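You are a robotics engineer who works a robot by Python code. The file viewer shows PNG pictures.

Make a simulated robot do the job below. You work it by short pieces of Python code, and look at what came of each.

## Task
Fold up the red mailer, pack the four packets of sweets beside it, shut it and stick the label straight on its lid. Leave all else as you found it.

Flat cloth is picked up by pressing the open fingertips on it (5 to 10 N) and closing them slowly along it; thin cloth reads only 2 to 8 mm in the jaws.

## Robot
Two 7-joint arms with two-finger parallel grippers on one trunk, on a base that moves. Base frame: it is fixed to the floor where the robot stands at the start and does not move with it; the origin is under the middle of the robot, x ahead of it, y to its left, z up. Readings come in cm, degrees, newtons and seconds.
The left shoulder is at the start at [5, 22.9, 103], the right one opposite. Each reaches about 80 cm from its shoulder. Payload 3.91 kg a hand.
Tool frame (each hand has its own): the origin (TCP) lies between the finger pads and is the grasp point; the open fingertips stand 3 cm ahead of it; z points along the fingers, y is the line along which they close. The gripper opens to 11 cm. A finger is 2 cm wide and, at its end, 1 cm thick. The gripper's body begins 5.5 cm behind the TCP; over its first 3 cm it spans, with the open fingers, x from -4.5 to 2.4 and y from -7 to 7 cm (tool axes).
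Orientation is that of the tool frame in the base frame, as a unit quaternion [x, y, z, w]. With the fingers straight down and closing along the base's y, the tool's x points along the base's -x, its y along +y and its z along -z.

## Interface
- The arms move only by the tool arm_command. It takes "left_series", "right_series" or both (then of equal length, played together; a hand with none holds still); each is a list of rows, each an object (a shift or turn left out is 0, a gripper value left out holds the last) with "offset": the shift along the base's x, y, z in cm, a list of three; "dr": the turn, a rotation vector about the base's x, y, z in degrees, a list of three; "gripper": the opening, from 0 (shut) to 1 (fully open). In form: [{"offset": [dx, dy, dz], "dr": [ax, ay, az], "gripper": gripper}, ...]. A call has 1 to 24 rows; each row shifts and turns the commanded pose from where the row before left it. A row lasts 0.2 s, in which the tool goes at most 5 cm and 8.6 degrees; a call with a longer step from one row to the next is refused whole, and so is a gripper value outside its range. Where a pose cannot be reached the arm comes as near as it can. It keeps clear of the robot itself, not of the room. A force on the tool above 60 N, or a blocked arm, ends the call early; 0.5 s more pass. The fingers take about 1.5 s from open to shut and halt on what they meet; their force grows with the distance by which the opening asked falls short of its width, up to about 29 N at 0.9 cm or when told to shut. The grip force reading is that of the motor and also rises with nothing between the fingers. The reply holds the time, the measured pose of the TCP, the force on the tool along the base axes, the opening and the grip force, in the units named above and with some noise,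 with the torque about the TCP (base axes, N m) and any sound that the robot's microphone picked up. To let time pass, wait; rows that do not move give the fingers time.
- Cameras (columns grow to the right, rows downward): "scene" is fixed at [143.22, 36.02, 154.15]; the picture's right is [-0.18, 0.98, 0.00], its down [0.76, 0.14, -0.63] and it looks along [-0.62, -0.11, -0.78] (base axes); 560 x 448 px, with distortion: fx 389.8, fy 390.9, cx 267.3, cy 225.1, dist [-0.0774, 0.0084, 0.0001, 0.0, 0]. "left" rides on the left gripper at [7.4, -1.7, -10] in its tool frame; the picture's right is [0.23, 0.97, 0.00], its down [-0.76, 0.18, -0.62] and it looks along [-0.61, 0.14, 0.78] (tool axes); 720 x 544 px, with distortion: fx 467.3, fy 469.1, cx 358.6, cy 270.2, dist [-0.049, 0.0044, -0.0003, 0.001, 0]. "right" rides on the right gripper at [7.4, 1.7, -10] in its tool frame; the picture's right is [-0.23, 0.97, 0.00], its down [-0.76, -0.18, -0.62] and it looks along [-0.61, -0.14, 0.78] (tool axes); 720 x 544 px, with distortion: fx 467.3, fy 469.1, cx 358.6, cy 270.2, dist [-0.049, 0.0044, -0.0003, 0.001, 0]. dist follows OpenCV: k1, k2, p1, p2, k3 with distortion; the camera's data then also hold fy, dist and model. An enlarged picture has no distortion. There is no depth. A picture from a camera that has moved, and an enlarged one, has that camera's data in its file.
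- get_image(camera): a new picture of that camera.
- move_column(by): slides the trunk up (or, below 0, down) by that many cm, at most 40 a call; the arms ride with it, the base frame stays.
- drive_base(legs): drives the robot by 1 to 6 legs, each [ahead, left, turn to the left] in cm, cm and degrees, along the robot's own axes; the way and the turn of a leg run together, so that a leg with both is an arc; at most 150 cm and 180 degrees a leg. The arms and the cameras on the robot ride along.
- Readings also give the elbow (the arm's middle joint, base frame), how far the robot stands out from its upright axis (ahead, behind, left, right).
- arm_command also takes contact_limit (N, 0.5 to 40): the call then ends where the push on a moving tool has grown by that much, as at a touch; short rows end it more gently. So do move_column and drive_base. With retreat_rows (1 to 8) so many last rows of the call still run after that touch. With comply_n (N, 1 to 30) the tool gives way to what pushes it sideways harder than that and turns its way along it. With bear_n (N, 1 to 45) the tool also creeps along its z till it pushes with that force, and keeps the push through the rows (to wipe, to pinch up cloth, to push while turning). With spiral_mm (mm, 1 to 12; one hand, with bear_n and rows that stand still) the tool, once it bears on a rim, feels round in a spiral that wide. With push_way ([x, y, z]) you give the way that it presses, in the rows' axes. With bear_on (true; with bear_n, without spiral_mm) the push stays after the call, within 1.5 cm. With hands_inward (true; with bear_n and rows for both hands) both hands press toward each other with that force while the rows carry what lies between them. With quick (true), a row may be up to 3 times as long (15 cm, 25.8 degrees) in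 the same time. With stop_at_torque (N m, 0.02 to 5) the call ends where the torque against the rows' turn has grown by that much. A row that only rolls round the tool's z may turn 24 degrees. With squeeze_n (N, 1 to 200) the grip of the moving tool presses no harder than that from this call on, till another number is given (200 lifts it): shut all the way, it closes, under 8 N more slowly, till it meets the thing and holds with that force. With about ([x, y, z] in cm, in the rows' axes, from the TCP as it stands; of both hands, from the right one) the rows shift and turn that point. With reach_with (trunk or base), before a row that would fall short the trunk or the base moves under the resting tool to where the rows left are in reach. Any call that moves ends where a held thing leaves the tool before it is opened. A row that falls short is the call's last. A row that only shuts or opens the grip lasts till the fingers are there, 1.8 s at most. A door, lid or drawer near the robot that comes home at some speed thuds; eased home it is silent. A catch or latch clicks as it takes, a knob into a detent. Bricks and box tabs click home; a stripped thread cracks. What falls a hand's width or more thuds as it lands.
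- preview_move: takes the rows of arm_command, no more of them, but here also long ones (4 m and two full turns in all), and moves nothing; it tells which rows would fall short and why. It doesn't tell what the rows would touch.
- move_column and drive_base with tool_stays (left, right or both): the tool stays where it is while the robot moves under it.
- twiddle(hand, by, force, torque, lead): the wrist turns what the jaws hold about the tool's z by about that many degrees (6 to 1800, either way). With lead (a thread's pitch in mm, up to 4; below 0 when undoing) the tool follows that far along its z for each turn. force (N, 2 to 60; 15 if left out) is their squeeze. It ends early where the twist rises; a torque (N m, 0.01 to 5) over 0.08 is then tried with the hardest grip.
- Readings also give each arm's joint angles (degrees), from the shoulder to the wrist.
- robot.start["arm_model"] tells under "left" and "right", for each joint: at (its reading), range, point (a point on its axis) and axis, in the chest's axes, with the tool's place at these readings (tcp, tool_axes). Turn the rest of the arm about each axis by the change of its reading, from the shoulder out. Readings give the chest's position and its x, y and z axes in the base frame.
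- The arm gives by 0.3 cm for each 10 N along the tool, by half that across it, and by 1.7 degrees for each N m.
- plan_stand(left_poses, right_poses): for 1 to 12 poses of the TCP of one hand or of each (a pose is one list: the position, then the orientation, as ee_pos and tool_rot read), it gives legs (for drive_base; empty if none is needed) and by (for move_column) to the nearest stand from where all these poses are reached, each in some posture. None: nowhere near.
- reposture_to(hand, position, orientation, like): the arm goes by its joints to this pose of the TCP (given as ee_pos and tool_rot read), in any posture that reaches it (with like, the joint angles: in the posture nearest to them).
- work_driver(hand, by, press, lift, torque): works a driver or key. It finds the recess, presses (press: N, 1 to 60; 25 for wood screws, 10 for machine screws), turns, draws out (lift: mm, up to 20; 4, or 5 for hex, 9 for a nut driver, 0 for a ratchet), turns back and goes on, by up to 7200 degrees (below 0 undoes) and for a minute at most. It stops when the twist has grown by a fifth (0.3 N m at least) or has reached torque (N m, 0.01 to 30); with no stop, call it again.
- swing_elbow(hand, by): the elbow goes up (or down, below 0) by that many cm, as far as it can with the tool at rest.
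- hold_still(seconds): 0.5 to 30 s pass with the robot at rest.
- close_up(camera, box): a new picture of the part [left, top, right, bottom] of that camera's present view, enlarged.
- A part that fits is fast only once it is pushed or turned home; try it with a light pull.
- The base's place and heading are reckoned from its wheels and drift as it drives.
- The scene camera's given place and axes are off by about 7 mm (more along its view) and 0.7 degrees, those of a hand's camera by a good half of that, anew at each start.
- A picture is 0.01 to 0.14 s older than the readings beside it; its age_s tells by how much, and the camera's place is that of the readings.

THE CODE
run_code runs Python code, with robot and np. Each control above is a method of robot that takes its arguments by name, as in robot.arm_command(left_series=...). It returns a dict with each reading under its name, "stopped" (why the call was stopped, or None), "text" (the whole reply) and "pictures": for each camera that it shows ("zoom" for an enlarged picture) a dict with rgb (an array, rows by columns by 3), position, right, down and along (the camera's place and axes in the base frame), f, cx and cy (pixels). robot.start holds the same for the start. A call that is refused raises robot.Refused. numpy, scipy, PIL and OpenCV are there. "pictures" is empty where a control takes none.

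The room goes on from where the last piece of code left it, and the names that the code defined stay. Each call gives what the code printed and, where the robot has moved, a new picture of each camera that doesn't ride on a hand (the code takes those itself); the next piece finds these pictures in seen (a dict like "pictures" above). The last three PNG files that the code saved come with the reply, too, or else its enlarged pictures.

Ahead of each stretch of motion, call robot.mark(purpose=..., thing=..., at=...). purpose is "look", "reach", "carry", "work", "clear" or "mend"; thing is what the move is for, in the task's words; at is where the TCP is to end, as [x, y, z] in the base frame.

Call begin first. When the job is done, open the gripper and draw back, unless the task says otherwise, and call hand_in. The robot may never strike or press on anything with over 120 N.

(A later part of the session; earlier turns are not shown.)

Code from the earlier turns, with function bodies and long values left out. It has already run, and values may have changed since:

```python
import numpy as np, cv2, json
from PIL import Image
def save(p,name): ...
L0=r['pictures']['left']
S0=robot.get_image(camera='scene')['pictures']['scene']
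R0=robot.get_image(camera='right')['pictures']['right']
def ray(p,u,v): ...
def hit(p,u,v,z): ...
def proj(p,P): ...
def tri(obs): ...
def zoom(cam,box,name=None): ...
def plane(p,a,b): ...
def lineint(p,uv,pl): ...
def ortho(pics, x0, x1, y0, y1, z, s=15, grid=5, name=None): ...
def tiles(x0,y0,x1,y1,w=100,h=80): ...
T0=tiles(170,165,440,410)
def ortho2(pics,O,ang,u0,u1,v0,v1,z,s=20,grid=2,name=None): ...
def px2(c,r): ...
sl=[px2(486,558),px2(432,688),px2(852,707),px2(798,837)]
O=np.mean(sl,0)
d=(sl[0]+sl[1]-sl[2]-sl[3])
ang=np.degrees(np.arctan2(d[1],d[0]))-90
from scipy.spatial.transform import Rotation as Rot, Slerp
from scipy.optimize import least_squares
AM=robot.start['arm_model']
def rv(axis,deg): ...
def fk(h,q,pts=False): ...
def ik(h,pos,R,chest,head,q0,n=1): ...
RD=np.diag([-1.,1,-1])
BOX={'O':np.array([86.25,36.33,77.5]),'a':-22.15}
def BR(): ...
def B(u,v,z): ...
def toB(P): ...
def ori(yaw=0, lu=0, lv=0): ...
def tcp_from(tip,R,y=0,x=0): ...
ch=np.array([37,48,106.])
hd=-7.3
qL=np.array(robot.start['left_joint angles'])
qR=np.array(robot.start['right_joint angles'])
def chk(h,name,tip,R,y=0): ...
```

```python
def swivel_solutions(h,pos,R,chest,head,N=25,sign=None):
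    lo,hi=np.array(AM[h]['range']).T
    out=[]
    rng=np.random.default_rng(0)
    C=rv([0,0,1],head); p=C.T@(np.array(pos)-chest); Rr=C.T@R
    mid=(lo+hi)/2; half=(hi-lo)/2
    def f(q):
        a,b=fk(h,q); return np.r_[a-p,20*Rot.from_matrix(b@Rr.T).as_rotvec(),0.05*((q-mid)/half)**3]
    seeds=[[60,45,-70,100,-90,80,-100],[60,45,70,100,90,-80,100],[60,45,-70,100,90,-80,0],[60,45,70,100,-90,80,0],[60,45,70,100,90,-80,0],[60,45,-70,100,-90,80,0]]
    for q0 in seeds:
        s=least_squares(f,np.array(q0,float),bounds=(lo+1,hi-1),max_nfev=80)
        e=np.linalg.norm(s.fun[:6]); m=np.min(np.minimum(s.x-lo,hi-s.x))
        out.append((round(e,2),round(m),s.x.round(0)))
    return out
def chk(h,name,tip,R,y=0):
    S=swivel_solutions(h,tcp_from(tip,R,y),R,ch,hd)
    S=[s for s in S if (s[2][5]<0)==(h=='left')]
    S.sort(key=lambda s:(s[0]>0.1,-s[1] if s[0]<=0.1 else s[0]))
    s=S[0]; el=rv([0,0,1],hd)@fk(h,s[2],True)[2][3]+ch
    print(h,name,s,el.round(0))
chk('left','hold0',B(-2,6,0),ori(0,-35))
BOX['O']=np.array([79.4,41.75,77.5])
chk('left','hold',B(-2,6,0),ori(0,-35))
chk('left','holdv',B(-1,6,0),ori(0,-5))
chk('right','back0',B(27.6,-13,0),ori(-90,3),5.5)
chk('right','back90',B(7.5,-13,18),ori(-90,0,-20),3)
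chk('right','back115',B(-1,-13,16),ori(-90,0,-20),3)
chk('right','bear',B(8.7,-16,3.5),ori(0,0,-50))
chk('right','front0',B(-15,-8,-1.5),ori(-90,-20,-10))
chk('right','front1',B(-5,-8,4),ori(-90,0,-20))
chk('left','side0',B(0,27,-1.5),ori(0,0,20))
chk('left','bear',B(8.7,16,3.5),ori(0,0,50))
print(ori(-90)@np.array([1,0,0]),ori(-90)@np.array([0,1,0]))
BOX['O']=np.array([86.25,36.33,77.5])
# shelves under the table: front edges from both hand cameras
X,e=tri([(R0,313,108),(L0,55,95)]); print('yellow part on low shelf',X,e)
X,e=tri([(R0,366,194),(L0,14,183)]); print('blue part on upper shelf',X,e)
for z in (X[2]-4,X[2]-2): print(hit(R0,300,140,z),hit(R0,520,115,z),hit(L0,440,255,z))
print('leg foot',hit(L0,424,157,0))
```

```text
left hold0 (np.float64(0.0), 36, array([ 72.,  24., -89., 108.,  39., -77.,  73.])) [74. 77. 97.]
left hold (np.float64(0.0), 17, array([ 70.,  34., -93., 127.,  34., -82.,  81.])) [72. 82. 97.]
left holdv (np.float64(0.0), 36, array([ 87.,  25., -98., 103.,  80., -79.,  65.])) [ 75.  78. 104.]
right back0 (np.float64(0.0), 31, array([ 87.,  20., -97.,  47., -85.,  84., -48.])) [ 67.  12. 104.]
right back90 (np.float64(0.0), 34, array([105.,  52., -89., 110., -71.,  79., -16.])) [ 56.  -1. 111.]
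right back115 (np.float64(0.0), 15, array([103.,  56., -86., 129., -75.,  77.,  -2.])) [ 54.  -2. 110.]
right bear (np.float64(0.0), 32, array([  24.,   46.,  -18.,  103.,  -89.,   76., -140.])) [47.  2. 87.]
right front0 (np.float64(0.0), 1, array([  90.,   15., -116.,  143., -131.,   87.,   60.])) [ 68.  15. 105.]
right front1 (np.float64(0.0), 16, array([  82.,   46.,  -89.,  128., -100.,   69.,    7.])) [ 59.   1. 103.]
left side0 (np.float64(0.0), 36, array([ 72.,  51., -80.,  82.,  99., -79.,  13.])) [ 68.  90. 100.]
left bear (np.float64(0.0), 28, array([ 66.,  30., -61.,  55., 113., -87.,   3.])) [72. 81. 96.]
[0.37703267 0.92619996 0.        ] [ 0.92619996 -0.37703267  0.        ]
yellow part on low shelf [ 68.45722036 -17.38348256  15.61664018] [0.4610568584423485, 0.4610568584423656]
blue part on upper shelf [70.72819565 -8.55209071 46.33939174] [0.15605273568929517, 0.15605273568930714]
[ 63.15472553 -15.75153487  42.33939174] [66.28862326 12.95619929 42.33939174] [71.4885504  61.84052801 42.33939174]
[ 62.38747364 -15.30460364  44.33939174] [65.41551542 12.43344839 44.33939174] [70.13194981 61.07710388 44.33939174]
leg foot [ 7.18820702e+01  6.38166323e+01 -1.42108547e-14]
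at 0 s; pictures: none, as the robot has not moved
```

```python
ST={}
def upd(r,show=True):
    global ST
    ST=r
    if show:
        print('t',r['time_s'],'stopped',r['stopped'])
        for h in ('left','right'):
            print(h,'pos',r[h+'_ee_pos'],'box',toB(r[h+'_ee_pos']).round(2),'F',r[h+'_force'],'T',r[h+'_ft_torque'],'open',r[h+'_opening'],r[h+'_finger_force'],'q',r[h+'_joint angles'])
        extra=[l for l in r['text'].split('\n') if not l.startswith(('left_','right_','time_s','trunk travel','robot x','stands out','chest'))]
        if extra: print(extra)
    return r
w=rv([0,0,1],3.65)@np.array([35.05,46.8,0])
robot.mark(purpose='reach',thing='red mailer',at=[82,37,91.5])
r=upd(robot.drive_base(legs=[[float(w[0]),float(w[1]),-7.3]]))
print(r['robot x, y, heading'],r['chest position'],r['stands out'])
R1=robot.get_image(camera='right')['pictures']['right']; save(R1,'a.png')
L1=robot.get_image(camera='left')['pictures']['left']; save(L1,'b.png')
```

```text
t 4.7 stopped None
left pos [72.8, 79.78, 99.78] box [-28.84  35.17  22.28] F [-0.9, 1.0, -0.3] T [-0.02, 0.03, 0.01] open 11.0 0.0 q [1.1, 111.7, 17.0, 116.4, 117.6, -95.5, 30.9]
right pos [81.87, 36.4, 91.59] box [-4.08 -1.59 14.09] F [0.4, 0.0, 0.2] T [-0.03, -0.01, -0.01] open 10.99 0.0 q [85.5, 16.4, -69.9, 85.8, -96.0, 108.4, -112.3]
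[34.94, 46.64, -7.3] [35.01, 46.56, 103.07] [52.4, 29.5, 58.7, 36.6]
at 5 s; pictures: scene, a.png, b.png
```

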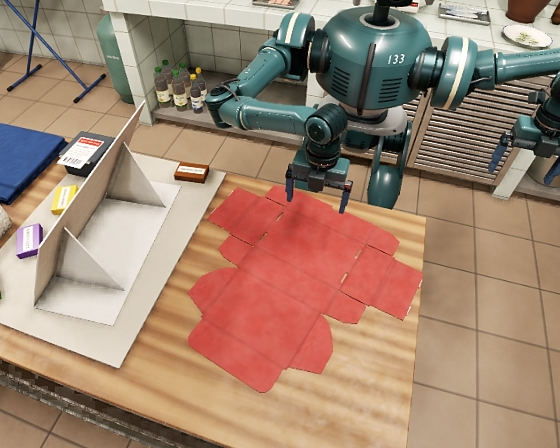

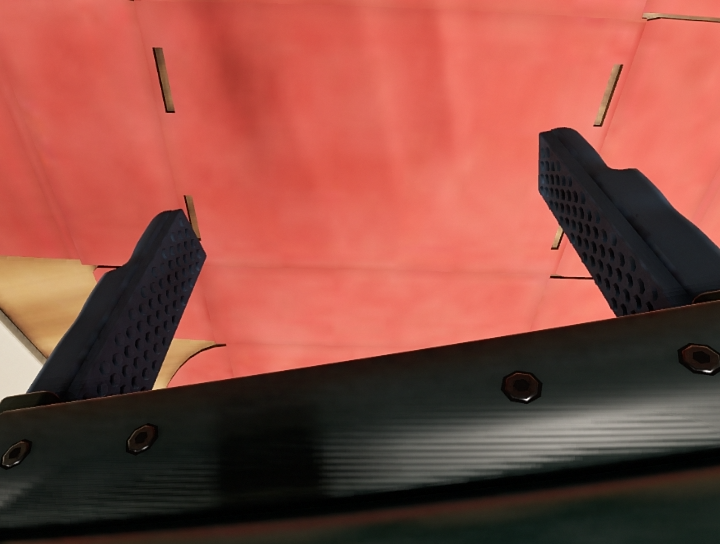

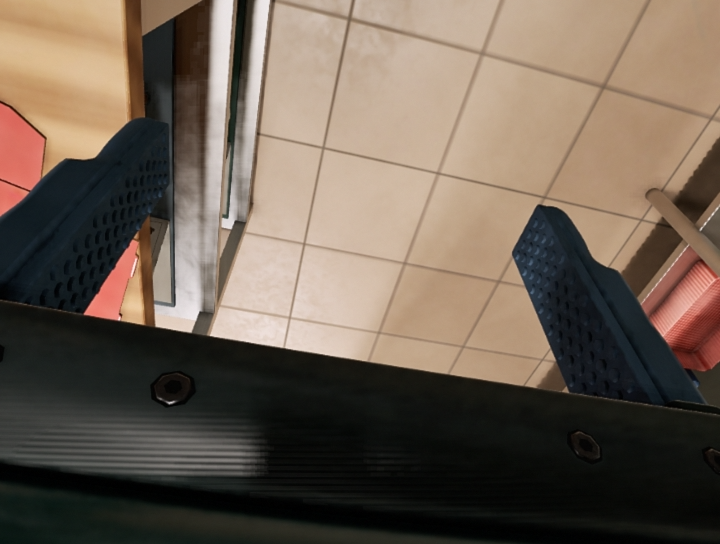

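```python
def pose(h,r=None):
    r=r or ST
    return np.array(r[h+'_ee_pos'],float),Rot.from_quat(r[h+'_tool_rot']).as_matrix()
def draw(p,pts,name=None,col=(0,255,0),sc=1,lines=None):
    im=cv2.resize(p['rgb'],None,fx=sc,fy=sc,interpolation=cv2.INTER_CUBIC) if sc!=1 else p['rgb'].copy()
    im=np.ascontiguousarray(im)
    if pts is not None and len(pts):
        for u,v in proj(p,pts): cv2.circle(im,(int(round((u+.5)*sc-.5)),int(round((v+.5)*sc-.5))),2,col,-1)
    for L in (lines or []):
        L=np.array(L); D=np.concatenate([np.linspace(a,b,8) for a,b in zip(L[:-1],L[1:])])
        if ((D-p['position'])@p['along']).min()<1: continue
        cv2.polylines(im,[np.round(((proj(p,D)+.5)*sc-.5)*16).astype(np.int32)],False,col,1,cv2.LINE_AA,4)
    if name: Image.fromarray(im).save(name)
    return im
def tips(h,r=None):
    p,R=pose(h,r); o=(r or ST)[h+'_opening']/2
    return np.array([p+R@np.array([x,s*y,3]) for s in (-1,1) for x,y in ((1,o),(-1,o),(-1,o+1),(1,o+1))])
print(proj(R1,tips('right')).round(1)); print(proj(L1,tips('left')).round(1))
Za=zoom('scene',[275,165,365,237]); draw(Za,tips('right'),'a.png',sc=2)
Zb=zoom('scene',[470,120,560,192]); draw(Zb,tips('left'),'b.png',sc=2)
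slots=[[B(a,s*b,.2) for a,b in ((t*2.4,10.7),(t*5.5,10.7),(t*5.5,11.2),(t*2.4,11.2),(t*2.4,10.7))] for s in(-1,1) for t in(-1,1)]
draw(R1,tips('right'),'c.png',sc=2,lines=slots)
```

```text
[[188.1 212.9]
 [213.4 260.9]
 [187.4 266. ]
 [160.4 218.9]
 [536.9 139.4]
 [536.9 198.4]
 [569.2 192.2]
 [572.  132.3]]
[[183.1 136.6]
 [182.9 195.1]
 [151.1 189.1]
 [148.5 129.6]
 [529.2 209.5]
 [504.  257.4]
 [530.  262.5]
 [556.9 215.5]]
at 5 s; pictures: a.png, b.png, c.png
```

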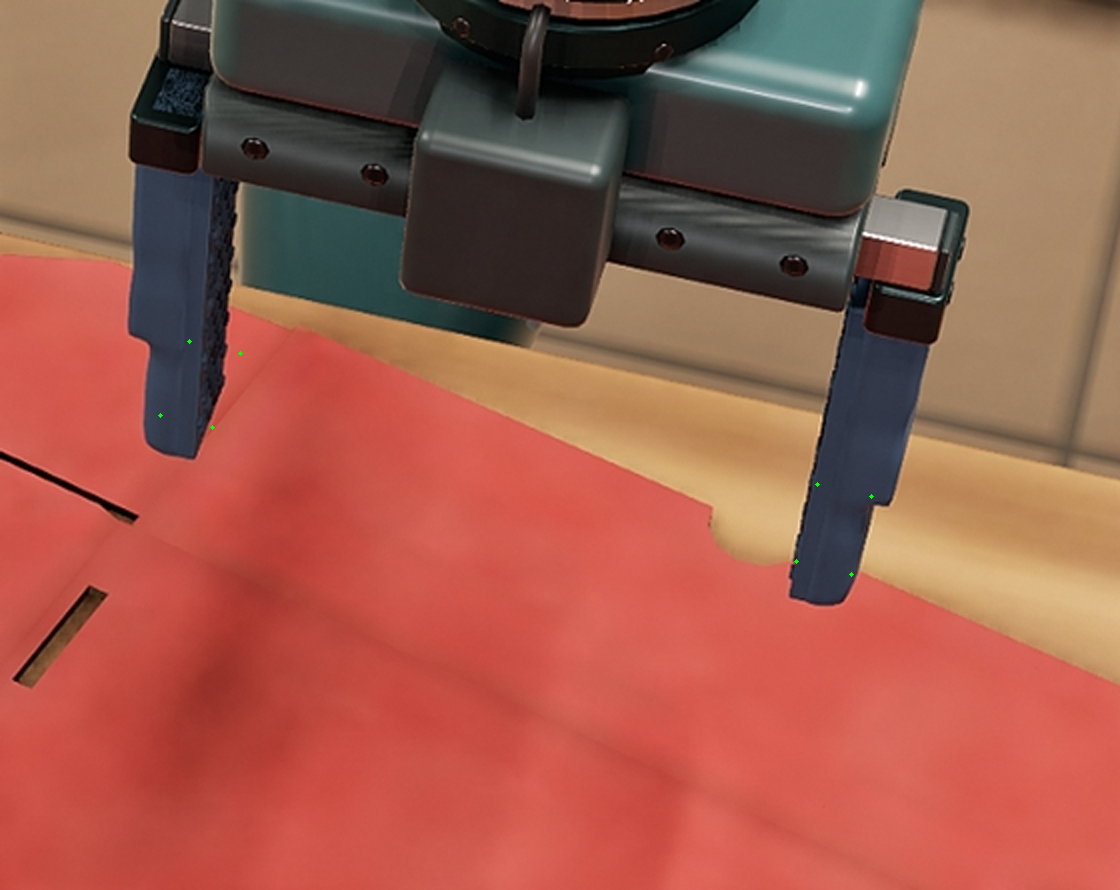

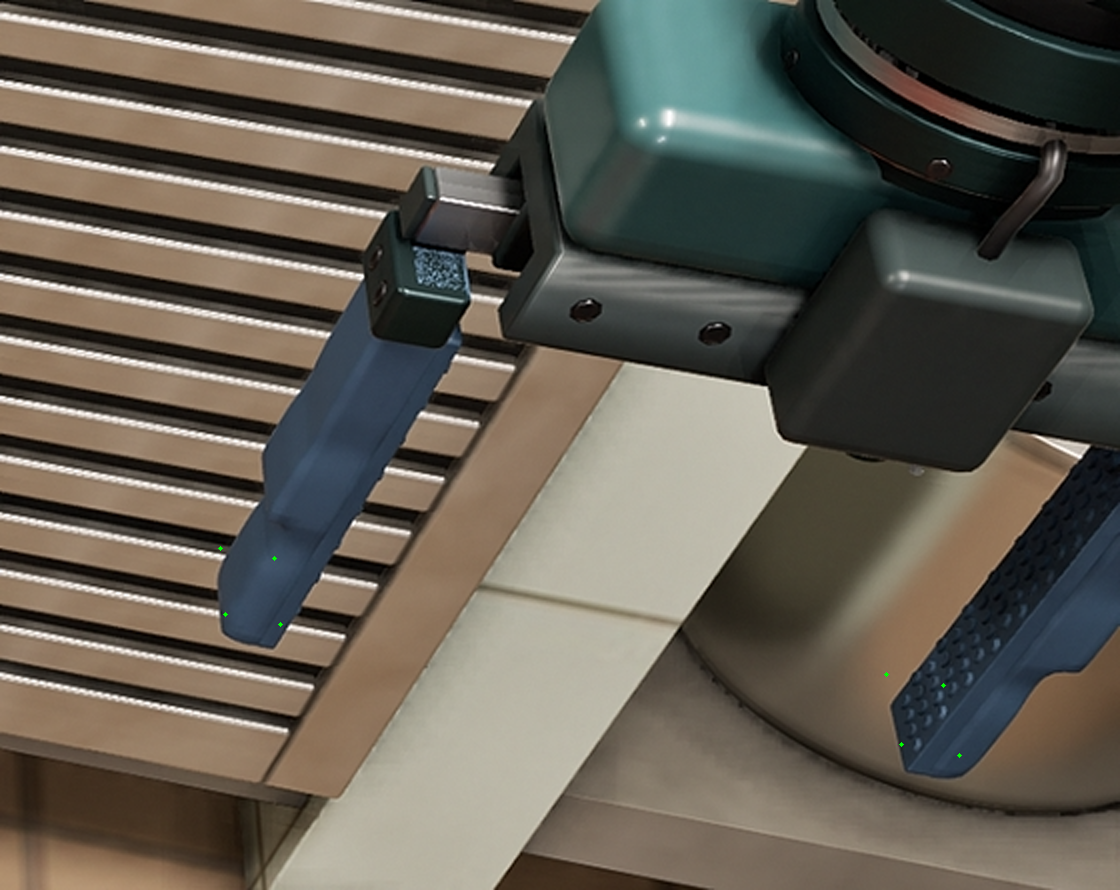

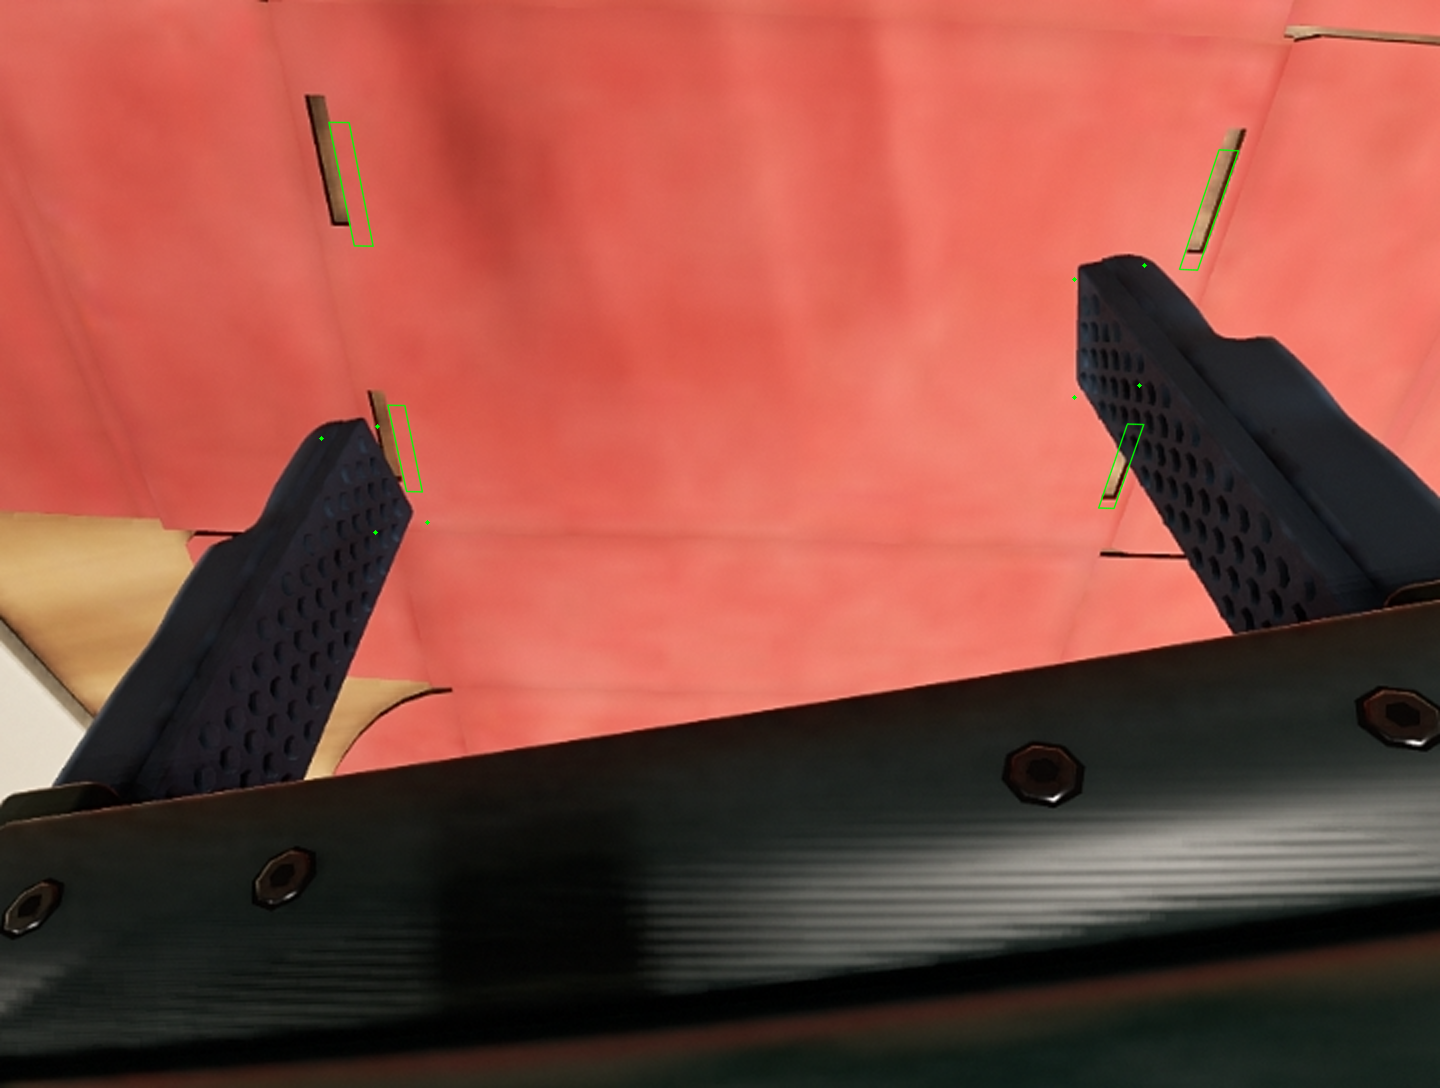

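```python
def mosaic(cam,centers,half,name,cols=4,size=360):
    Ps=[];ims=[]
    W,H=(560,448) if cam=='scene' else (720,544)
    for (u,v) in centers:
        hw=half; hh=half*H/W
        u=min(max(u,hw),W-hw); v=min(max(v,hh),H-hh)
        p=zoom(cam,[u-hw,v-hh,u+hw,v+hh]); h,w=p['rgb'].shape[:2]
        x0=(w-size)//2;y0=(h-size)//2
        q=dict(p); q['rgb']=p['rgb'][y0:y0+size,x0:x0+size].copy(); q['cx']=p['cx']-x0; q['cy']=p['cy']-y0
        Ps.append(q); im=q['rgb'].astype(float)/255
        if im.mean()<.3: im=im**.6
        ims.append((im*255).astype(np.uint8))
    while len(ims)%cols: ims.append(np.zeros_like(ims[0]))
    Image.fromarray(np.vstack([np.hstack(ims[i:i+cols]) for i in range(0,len(ims),cols)])).save(name)
    return Ps
MR=mosaic('right',[(192,232),(540,163),(163,80),(608,95),(190,210),(556,250),(648,20),(222,344)],70,'a.png')
ML=mosaic('left',[(168,155),(527,230)],70,'b.png',cols=2)
S1c=[(280,217),(264,236),(358,253),(344,278),(290,200),(339,212),(492,171),(543,181)]
MS=mosaic('scene',S1c,40,'c.png')
STc=ST
```

```text
at 5 s; pictures: a.png, b.png, c.png
```

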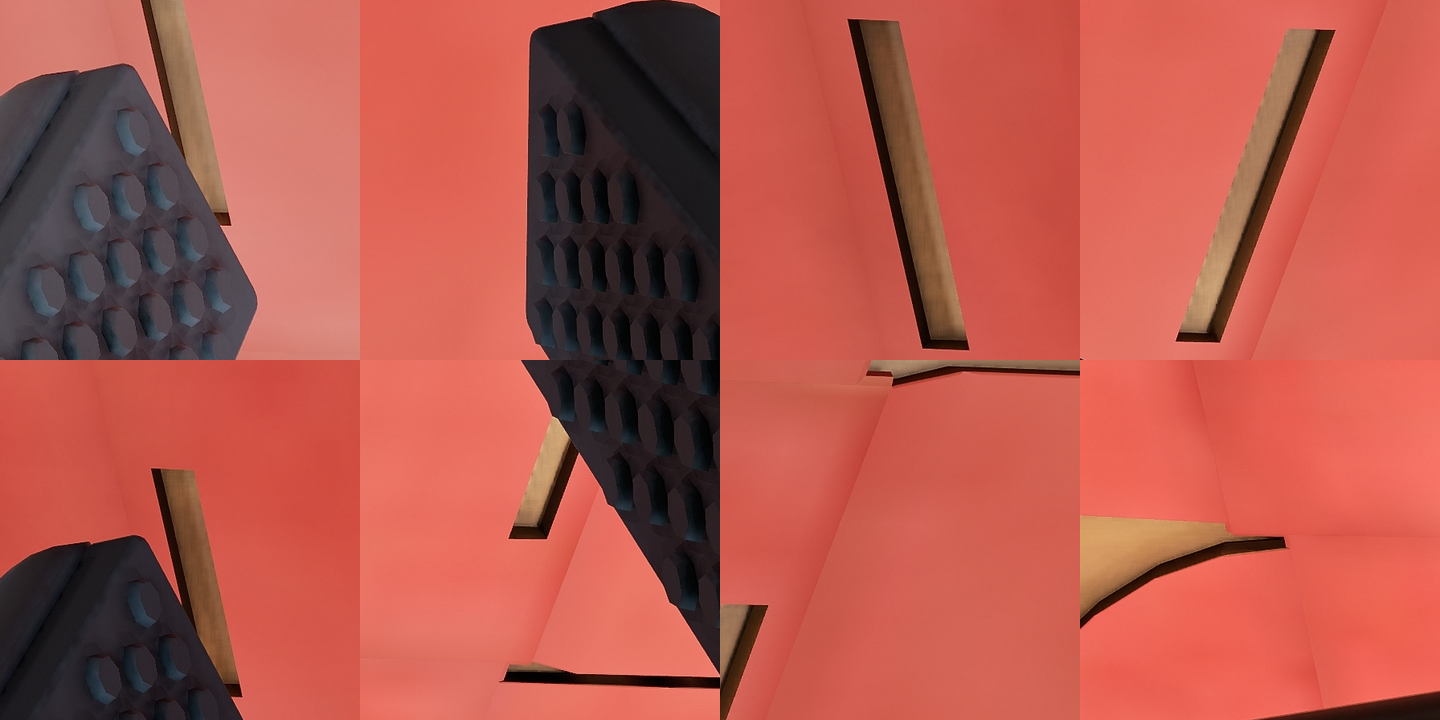

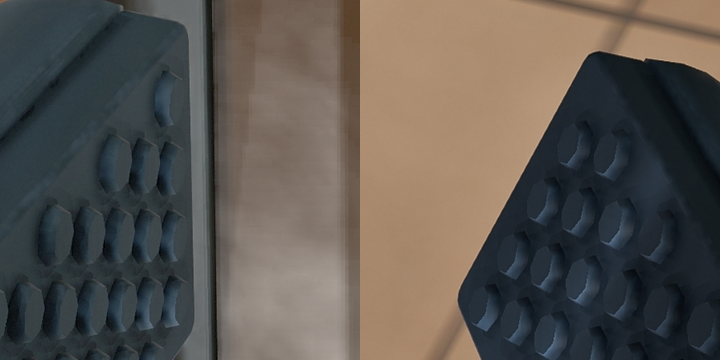

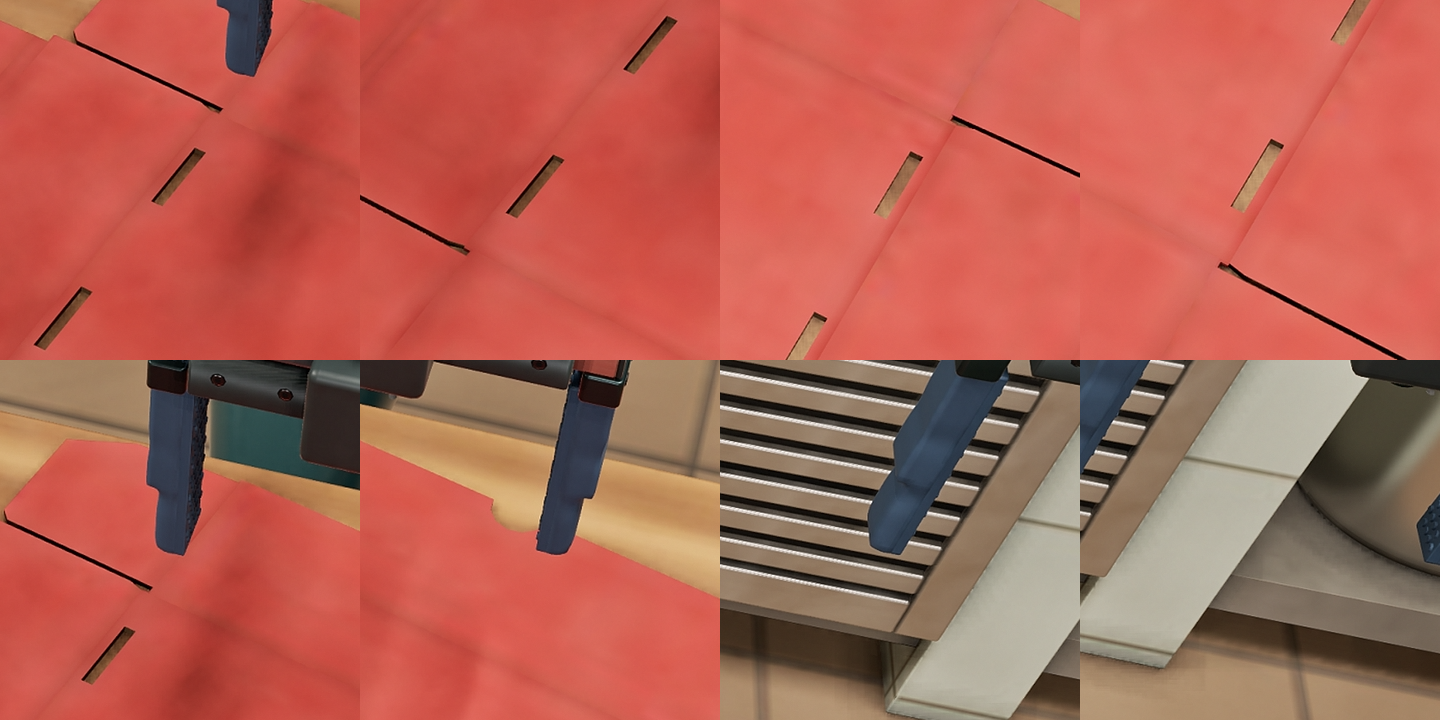

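```python
CAL={'scene':np.zeros(6),'left':np.zeros(6),'right':np.zeros(6)}
def fix(p,cam,st=None,c=None):
    c=CAL[cam] if c is None else c
    q=dict(p); dR=Rot.from_rotvec(np.radians(c[3:])).as_matrix()
    if cam=='scene': M=dR; t=c[:3]
    else:
        R=pose(cam,st)[1]; M=R@dR@R.T; t=R@c[:3]
    q['position']=np.array(p['position'])+t
    for k in('right','down','along'): q[k]=M@np.array(p[k])
    return q
OBS=[] # (cam,pic,state,uv,kind,data)
def add(cam,p,st,uv,kind,data): OBS.append((cam,p,st,np.array(uv,float),kind,data))
for p,uv,d in [(MR[0],(131,62),(1,-1)),(MR[0],(260,300),(-1,-1)),(MR[1],(170,29),(1,1)),(MR[1],(166,327),(-1,1))]: add('right',p,STc,uv,'tip',('right',)+d)
for p,uv,d in [(ML[0],(188,22),(1,-1)),(ML[0],(194,332),(-1,-1)),(ML[1],(234,49),(1,1)),(ML[1],(96,299),(-1,1))]: add('left',p,STc,uv,'tip',('left',)+d)
for p,uv,d in [(Za,(97.2,229.2),('right',-1,-1)),(Za,(394.7,298.7),('right',-1,1)),(Zb,(137.2,323.7),('left',-1,-1)),(Zb,(452.7,385.7),('left',-1,1)),(Zb,(445.2,353.7),('left',1,1))]: add('scene',p,STc,uv,'tip',d)
a,b,c_,d_=5.5,2.4,11.2,10.7
for p,L in [(MR[2],[((128,19),(-a,-c_)),((179,21),(-a,-d_)),((203,348),(-b,-c_)),((250,350),(-b,-d_))]),
 (MR[3],[((208,29),(-a,d_)),((255,30),(-a,c_)),((96,341),(-b,d_)),((140,342),(-b,c_))]),
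 (MR[4],[((151,108),(b,-c_)),((195,110),(b,-d_)),((242,337),(a,-d_))]),(MR[5],[((148,179),(a,d_)),((186,179),(a,c_))])]:
    for uv,P in L: add('right',p,STc,uv,'slot',P)
for p,L in [(MS[0],[((196,148),(-a,-c_)),((205,152),(-a,-d_)),((152,202),(-b,-c_)),((162,206),(-b,-d_))]),
 (MS[1],[((194,155),(b,-c_)),((203,159),(b,-d_)),((146,213),(a,-c_)),((156,218),(a,-d_))]),
 (MS[2],[((190,151),(-a,d_)),((203,156),(-a,c_)),((154,213),(-b,d_)),((166,218),(-b,c_))]),
 (MS[3],[((191,139),(b,d_)),((203,144),(b,c_)),((151,206),(a,d_)),((163,212),(a,c_))])]:
    for uv,P in L: add('scene',p,STc,uv,'slot',P)
def solve(zt=None):
    def f(x):
        cs={'scene':x[:6],'left':x[6:12],'right':x[12:18]}
        O=x[18:21];R=rv([0,0,1],x[21]); e,g,w=x[22:25]; m={5.5:x[25],2.4:x[26],11.2:x[27],10.7:x[28]}
        res=[]
        for cam,p,st,uv,kind,d in OBS:
            if kind=='tip':
                P0,R0=pose(d[0],st); P=P0+R0@np.array([d[1]*w,d[2]*(st[d[0]+'_opening']/2+e),3+g]); sig=.08 if cam=='scene' else .015
            else:
                P=O+R@np.array([np.sign(d[0])*m[abs(d[0])],np.sign(d[1])*m[abs(d[1])],0]); sig=.025
            q=fix(p,cam,st,cs[cam]); dist=(P-q['position'])@q['along']
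            res+=list((proj(q,P)[0]-uv)*dist/q['f']/sig)
        res+=list(x[:3]/.6)+list(x[3:6]/.5)+list(x[6:9]/.25)+list(x[9:12]/.3)+list(x[12:15]/.25)+list(x[15:18]/.3)+[(e-.03)/.04,g/.04,(w-1)/.05]
        if zt is not None: res.append((O[2]-zt)/.04)
        return np.array(res)
    x0=np.r_[np.zeros(18),86.25,36.33,77.7,-22.15,0,0,1,5.5,2.4,11.2,10.7]
    s=least_squares(f,x0); sd=np.sqrt(np.diag(np.linalg.inv(s.jac.T@s.jac)))
    return s,sd
np.set_printoptions(suppress=True,precision=2,linewidth=160)
s,sd=solve(); print(s.cost); print(s.x[:18].reshape(3,6)); print(s.x[18:]); print(sd[18:])
```

```text
19.709706463512912
[[-0.13  0.41 -0.46 -0.2   0.58  0.06]
 [-0.56  0.17  0.51  0.08 -0.05 -0.27]
 [-0.23 -0.03  0.03 -0.16 -0.07 -0.15]]
[ 85.73  36.42  78.34 -22.28   0.06  -0.02   0.98   5.45   2.37  11.12  10.68]
[0.03 0.03 0.07 0.07 0.02 0.04 0.01 0.01 0.01 0.02 0.02]
at 5 s; pictures: none, as the robot has not moved
```

```python
CAL['scene'],CAL['left'],CAL['right']=s.x[:6].copy(),s.x[6:12].copy(),s.x[12:18].copy()
BOX['O']=np.array([85.73,36.42,78.3]); BOX['a']=-22.28   # z=0: top face of the base
def pic(cam,name=None):
    p=fix(robot.get_image(camera=cam)['pictures'][cam],cam)
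    if name: save(p,name)
    return p
def zm(cam,box,name=None): return fix(zoom(cam,box,name),cam)
T0c=[fix(p,'scene') for p in [S0]+T0]
o=ortho2(T0c,BOX['O'],BOX['a'],-20,38,-31,31,78.3,s=22,name='a.png')
CMD={h:pose(h) for h in('left','right')}; GR={'left':1.0,'right':1.0}
def sync(h): CMD[h]=pose(h)
def resample(P0,way,step=4.0,ang=7.5,smooth=0,ease=True,n=None):
    # way: list of (pos,R[,grip]); returns list of (pos,R,grip) evenly paced along the way
    pts=[P0]+list(way); g=[pts[0][2]]
    for w in pts[1:]: g.append(w[2] if len(w)>2 and w[2] is not None else g[-1])
    pos=np.array([w[0] for w in pts],float); Rs=Rot.from_matrix([w[1] for w in pts])
    d=np.maximum(np.linalg.norm(np.diff(pos,axis=0),axis=1)/step,np.degrees((Rs[1:]*Rs[:-1].inv()).magnitude())/ang)
    d=np.maximum(d,1e-4); t=np.r_[0,np.cumsum(d)]; T=t[-1]
    N=n or max(1,int(np.ceil(T+(1 if ease and T>2 else 0))))
    wts=np.ones(N)
    if ease and N>2: wts[0]=wts[-1]=.5
    ts=np.minimum(np.cumsum(wts)/wts.sum()*T,T)
    P=np.stack([np.interp(ts,t,pos[:,i]) for i in range(3)],1)
    for _ in range(smooth):
        Q=np.vstack([pos[0],P]); P[:-1]=(Q[:-2]+2*Q[1:-1]+Q[2:])/4
    RR=Slerp(t,Rs)(ts).as_matrix(); G=np.interp(ts,t,g)
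    return [(P[i],RR[i],float(G[i])) for i in range(N)]
def cur(h): return (CMD[h][0],CMD[h][1],GR[h])
def torows(h,seq):
    p,R=CMD[h]; rows=[]
    for P,Q,g in seq:
        row={'offset':[float(x) for x in P-p],'dr':[float(x) for x in np.degrees(Rot.from_matrix(Q@R.T).as_rotvec())]}
        if g is not None: row['gripper']=float(min(1,max(0,g)))
        rows.append(row); p,R=P,Q
    return rows
def pad(L,R):
    if L and R:
        n=max(len(L),len(R)); L=L+[L[-1]]*(n-len(L)); R=R+[R[-1]]*(n-len(R))
    return L,R
def preview(left=None,right=None):
    left,right=pad(left,right); kw={}
    if left: kw['left_series']=torows('left',left)
    if right: kw['right_series']=torows('right',right)
    r=robot.preview_move(**kw); print('preview:',r['text']); return r
def play(left=None,right=None,show=True,**kw):
    left,right=pad(left,right); n=len(left or right)
    for i in range(0,n,24):
        k=dict(kw)
        for h,sq in(('left',left),('right',right)):
            if sq: k[h+'_series']=torows(h,sq[i:i+24])
        r=upd(robot.arm_command(**k),show and i+24>=n)
        for h,sq in(('left',left),('right',right)):
            if sq:
                e=sq[i:i+24][-1]; CMD[h]=(e[0],e[1])
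                if e[2] is not None: GR[h]=e[2]
                if r['stopped'] or 'bear_n' in kw: sync(h)
                elif show:
                    P,Q=pose(h); print('  err',h,(BR().T@(P-e[0])).round(2),np.degrees(Rot.from_matrix(BR().T@Q@e[1].T@BR()).as_rotvec()).round(1))
        if r['stopped']:
            if show and i+24<n: upd(r)
            break
    return r
RH=ori(0,-35)
pL=tcp_from(B(-2,6,1.6),RH)
seqL=resample(cur('left'),[(pL+[-4,4,6],RH,.64),(pL,RH,.64)],smooth=2)
O2=BOX['O']+np.array([-6.87,5.42,0])
RB=ori(-90,3)
pR=tcp_from(O2+BR()@np.array([28.5,-13,5]),RB,5.5)
seqR=resample(cur('right'),[(pR,RB,1)])
print(len(seqL),len(seqR),pL,pR)
preview(seqL,seqR)
```

```text
12 15 [84.56 43.38 82.36] [95.37 21.03 86.58]
preview: left hand would fall short: row 10, 11, 12 (row 10: joint 1, 2 at its end (1 is at the shoulder); short by 2.1 cm and 1.0 degrees; another posture of the arm reaches the last pose; with reach_with the robot looks for a place from which the rows are in reach)
at 5 s; pictures: scene, a.png
```

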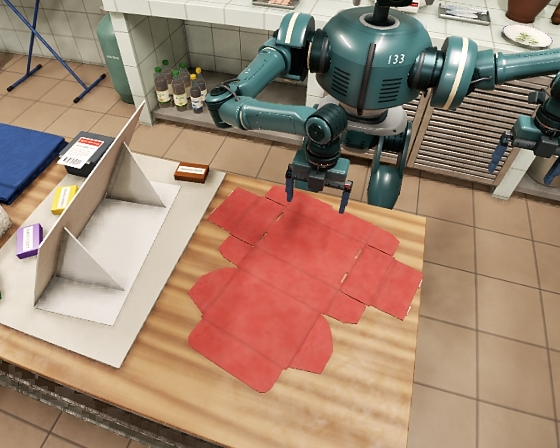

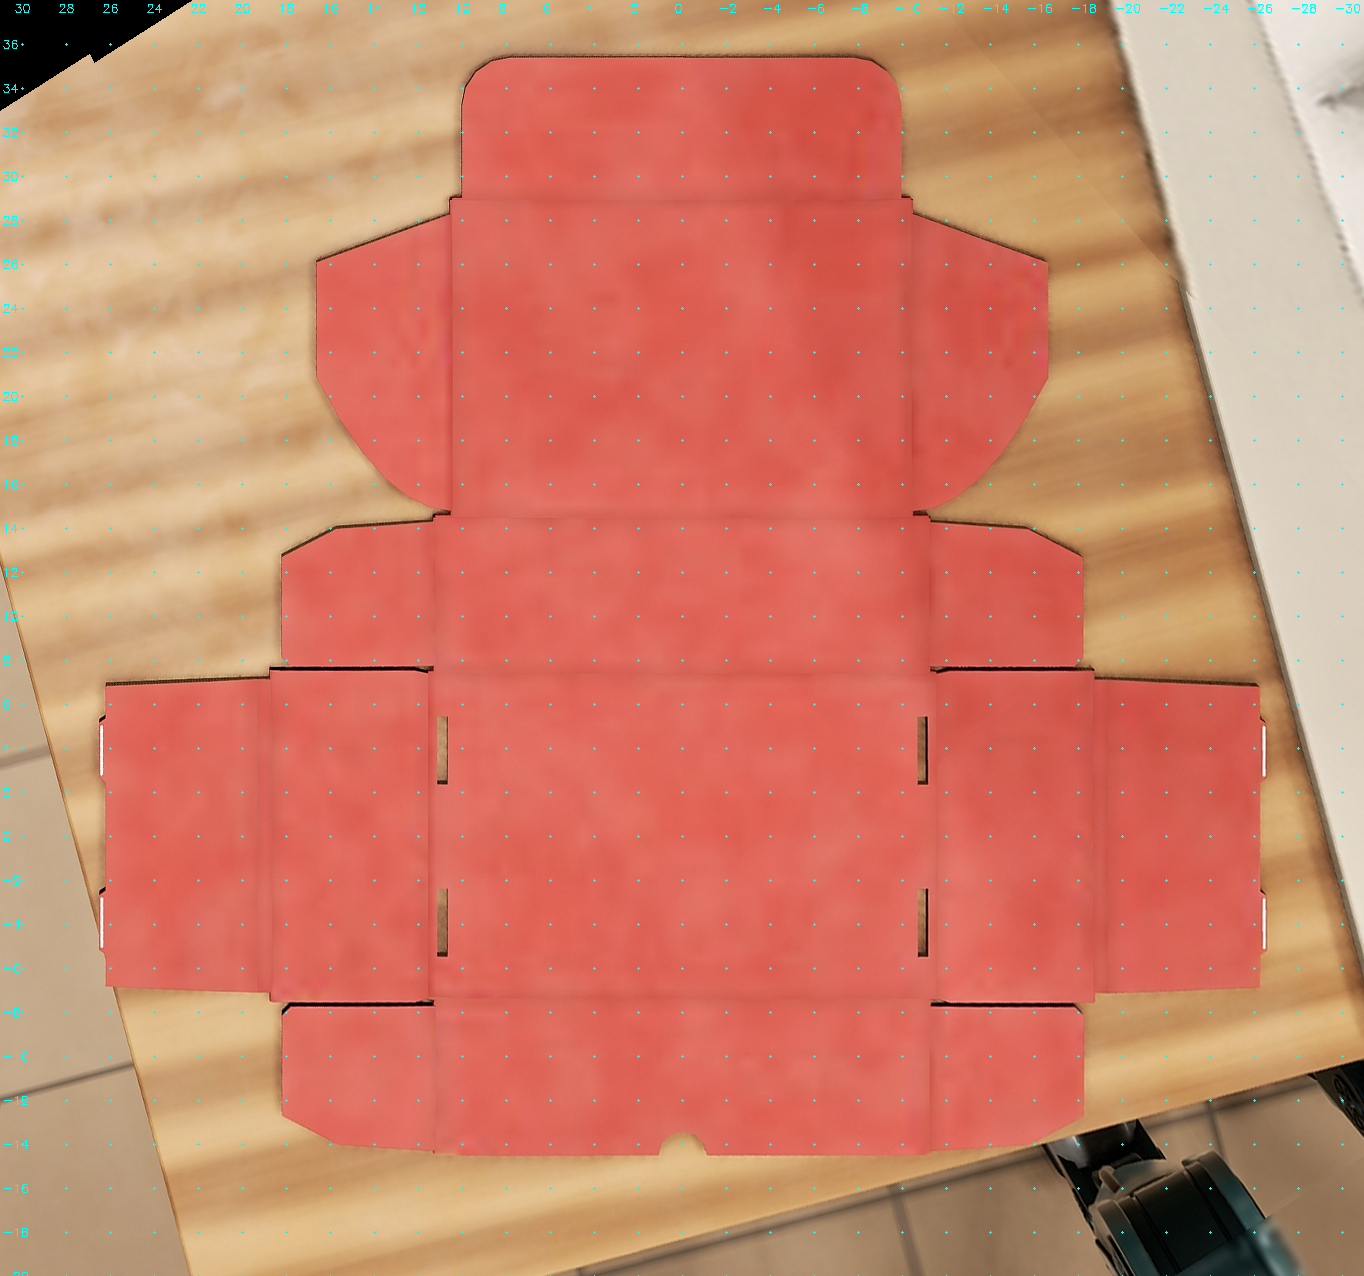

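```python
robot.mark(purpose='reach',thing='red mailer lid',at=pR.tolist())
play(right=seqR)
R2=pic('right','a.png')
pLh=tcp_from(B(-3.5,6,6),RH)
robot.mark(purpose='reach',thing='red mailer base',at=pL.tolist())
r=upd(robot.reposture_to(hand='left',position=pLh.tolist(),orientation=Rot.from_matrix(RH).as_quat().tolist(),like=[72,26,-89,110,39,-77,73]))
sync('left'); CMD['left']=(pLh,RH)
L2=pic('left'); ST2=ST
slots=lambda: [[B(a,s*b,0) for a,b in ((t*2.37,10.68),(t*5.45,10.68),(t*5.45,11.12),(t*2.37,11.12),(t*2.37,10.68))] for s in(-1,1) for t in(-1,1)]
draw(L2,tips('left'),'b.png',lines=slots())
```

```text
t 8.1 stopped None
left pos [72.61, 79.76, 99.88] box [-28.57  35.13  21.58] F [0.3, -0.3, 0.7] T [-0.02, 0.01, 0.0] open 11.0 0.0 q [1.3, 112.6, 17.4, 115.7, 118.5, -95.9, 30.5]
right pos [95.18, 20.73, 86.5] box [ 14.69 -10.94   8.2 ] F [-1.1, 0.4, -0.1] T [0.01, 0.01, 0.0] open 10.99 0.1 q [91.4, 12.2, -84.3, 34.5, -92.2, 96.9, -52.5]
["right joints allow a turn about the tool's z of: [220.0, -120.0]"]
  err right [-0.06 -0.35 -0.08] [-0.   0.1 -0.2]
t 11.5 stopped None
left pos [83.2, 43.87, 86.69] box [-5.17  5.93  8.39] F [-0.3, 0.8, 0.7] T [0.01, 0.01, -0.01] open 11.0 0.2 q [79.5, 27.9, -78.8, 114.2, 51.0, -86.6, 68.1]
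right pos [95.16, 20.75, 86.49] box [ 14.67 -10.92   8.19] F [0.1, 0.5, 0.0] T [-0.01, 0.02, 0.01] open 10.99 0.1 q [91.4, 12.3, -84.3, 34.8, -92.2, 96.9, -52.5]
at 11 s; pictures: scene, a.png, b.png
```

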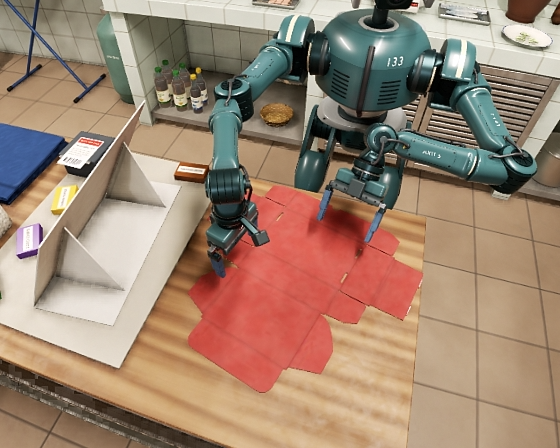

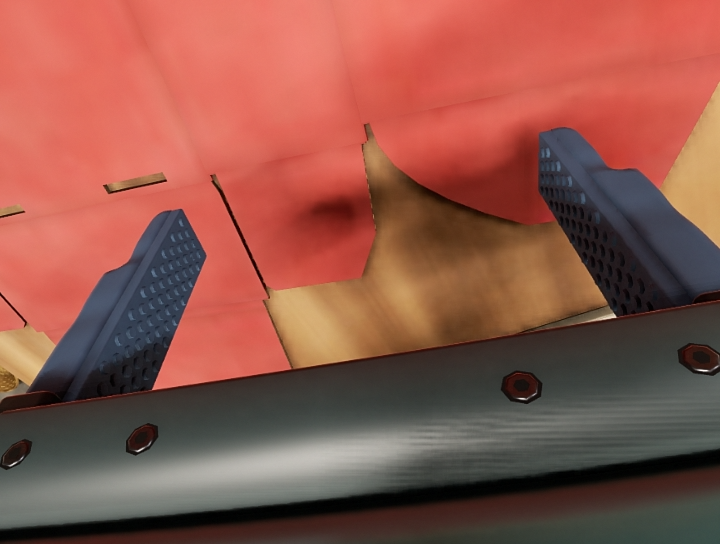

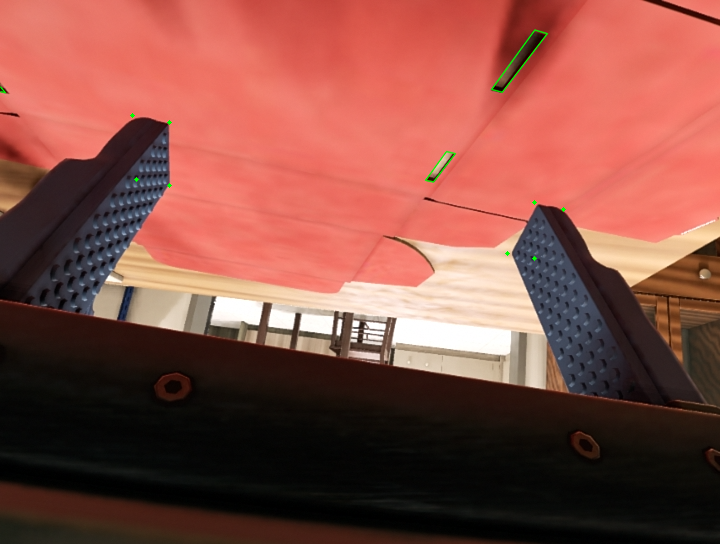

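```python
pL=tcp_from(B(-2,6,1.0),RH)
robot.mark(purpose='reach',thing='red mailer base',at=(pL-[0,0,.45]).tolist())
seq=resample(cur('left'),[(pL,RH,.64)],step=1.5)
play(left=seq,show=False)
r=play(left=[(pL,RH,None)]*5,bear_n=9,push_way=[0,0,-1])
print(toB_tips:=np.array([toB(t) for t in tips('left')]))
```

```text
t 14.1 stopped None
left pos [84.57, 43.47, 81.33] box [-3.75  6.08  3.03] F [-0.6, 1.9, 8.6] T [0.01, -0.02, 0.02] open 7.08 0.0 q [73.6, 27.3, -82.9, 109.6, 43.7, -80.0, 67.7]
right pos [95.28, 20.79, 86.58] box [ 14.76 -10.84   8.28] F [0.0, -0.5, -0.2] T [0.04, 0.03, -0.01] open 10.99 0.1 q [90.9, 12.5, -84.4, 35.0, -92.3, 96.4, -52.5]
["left joints allow a turn about the tool's z of: [280.0, -160.0]"]
[[-2.83  2.54  0.  ]
 [-1.2   2.54  1.16]
 [-1.2   1.54  1.16]
 [-2.83  1.54  0.  ]
 [-2.82  9.62  0.  ]
 [-1.19  9.62  1.16]
 [-1.19 10.62  1.16]
 [-2.82 10.62  0.  ]]
at 14 s; pictures: scene
```

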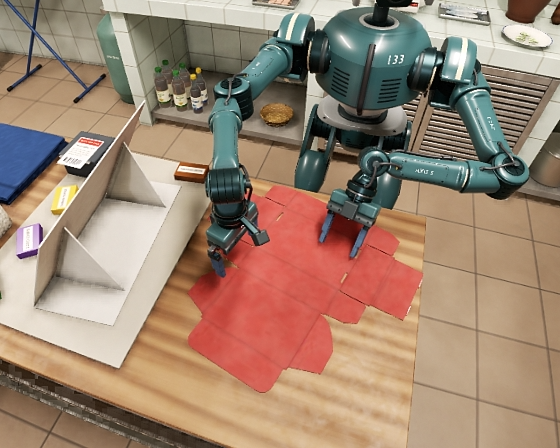

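```python
def rel(h,d,n,R=None,g=None):
    p,Q=CMD[h]; return resample(cur(h),[(p+np.array(d),Q if R is None else R,g)],n=n)
p0=pose('left')[0]
robot.mark(purpose='work',thing='red mailer: slide it to the table edge',at=(p0+[-6.87,5.42,0]).tolist())
r=play(left=rel('left',[-6.87,5.42,0],9),bear_n=9,push_way=[0,0,-1])
BOX['O']=BOX['O']+np.r_[(pose('left')[0]-p0)[:2],0]; print(BOX)
# articulated line model
def Ry(a): return rv([0,1,0],a)
def Rx(a): return rv([1,0,0],a)
def model(A={}):
    g=lambda k,d=0:A.get(k,d); P={}
    def pan(name,T,pts): P[name]=np.array([T[0]@np.array([a,b,0.])+T[1] for a,b in pts+[pts[0]]])
    def child(T,p,R): p=np.array([p[0],p[1],-.1]); return (T[0]@R, T[0]@(p-R@p)+T[1])
    I=(np.eye(3),np.zeros(3))
    pan('base',I,[(-7.32,-11.5),(7.36,-11.5),(7.36,11.5),(-7.32,11.5)])
    F=child(I,(-7.32,0),Ry(g('f'))); pan('f',F,[(-7.32,-11.27),(-14.45,-11.27),(-14.45,11.27),(-7.32,11.27)])
    K=child(I,(7.36,0),Ry(-g('b'))); pan('b',K,[(7.36,-11.27),(14.55,-11.27),(14.55,11.27),(7.36,11.27)])
    Ld=child(K,(14.55,0),Ry(-g('lid'))); pan('lid',Ld,[(14.55,-10.5),(28.95,-10.5),(28.95,10.5),(14.55,10.5)])
    Tk=child(Ld,(28.95,0),Ry(-g('t'))); pan('t',Tk,[(28.95,-10),(33.2,-10),(34.8,-9.3),(35.4,-7.8),(35.4,7.8),(34.8,9.3),(33.2,10),(28.95,10)])
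    for s,n in((1,'L'),(-1,'R')):
        M=lambda pts:[(a,s*b) for a,b in pts]
        pan('fe'+n,child(F,(0,s*11.27),Rx(s*g('fe'+n))),M([(-7.7,11.27),(-7.7,17.85),(-8.05,18.2),(-12.7,18.2),(-14,15.8),(-14.33,11.27)]))
        pan('be'+n,child(K,(0,s*11.27),Rx(s*g('be'+n))),M([(7.72,11.27),(7.72,17.85),(8.05,18.2),(12.72,18.2),(14.03,15.8),(14.36,11.27)]))
        pan('d'+n,child(Ld,(0,s*10.5),Rx(s*g('d'+n))),M([(14.8,10.5),(14.85,11.1),(15.3,12.2),(16.1,13.2),(17.4,14.3),(19,15.5),(20.9,16.64),(26.1,16.64),(28.3,10.5)]))
        S=child(I,(0,s*11.5),Rx(s*g('s'+n))); pan('s'+n,S,M([(-7.5,11.5),(-7.5,18.73),(7.52,18.73),(7.52,11.5)]))
        T1=child(S,(0,s*18.73),Rx(s*g('r'+n)/2)); T2=child(T1,(0,s*19.27),Rx(s*g('r'+n)/2))
        pan('i'+n,T2,M([(-7.1,19.27),(-6.82,26.22),(6.82,26.22),(7.1,19.27)]))
        for t in(-1,1): pan('slot%s%d'%(n,t),I,M([(t*2.37,10.68),(t*5.45,10.68),(t*5.45,11.12),(t*2.37,11.12)]))
    return P
def lines(A={},keys=None): return [BOX['O']+v@BR().T for k,v in model(A).items() if keys is None or k in keys]
Z=zm('scene',[180,130,450,380]); draw(Z,None,'a.png',sc=2,lines=lines())
R3=pic('right'); draw(R3,None,'b.png',sc=1.5,lines=lines())
L3=pic('left'); draw(L3,None,'c.png',lines=lines())
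```

```text
t 16.3 stopped None
left pos [77.72, 48.8, 81.21] box [-12.11   8.42   2.91] F [2.9, -2.3, 8.6] T [-0.06, -0.18, 0.04] open 7.04 0.1 q [70.3, 38.1, -83.0, 128.9, 40.4, -85.3, 73.9]
right pos [95.3, 20.76, 86.57] box [ 14.79 -10.86   8.27] F [-0.1, -0.5, 0.0] T [0.01, 0.02, -0.01] open 10.99 0.0 q [90.9, 12.5, -84.4, 35.0, -92.3, 96.4, -52.5]
["left joints allow a turn about the tool's z of: [300.0, -160.0]"]
{'O': array([78.88, 41.75, 78.3 ]), 'a': -22.28}
at 16 s; pictures: scene, a.png, b.png, c.png
```

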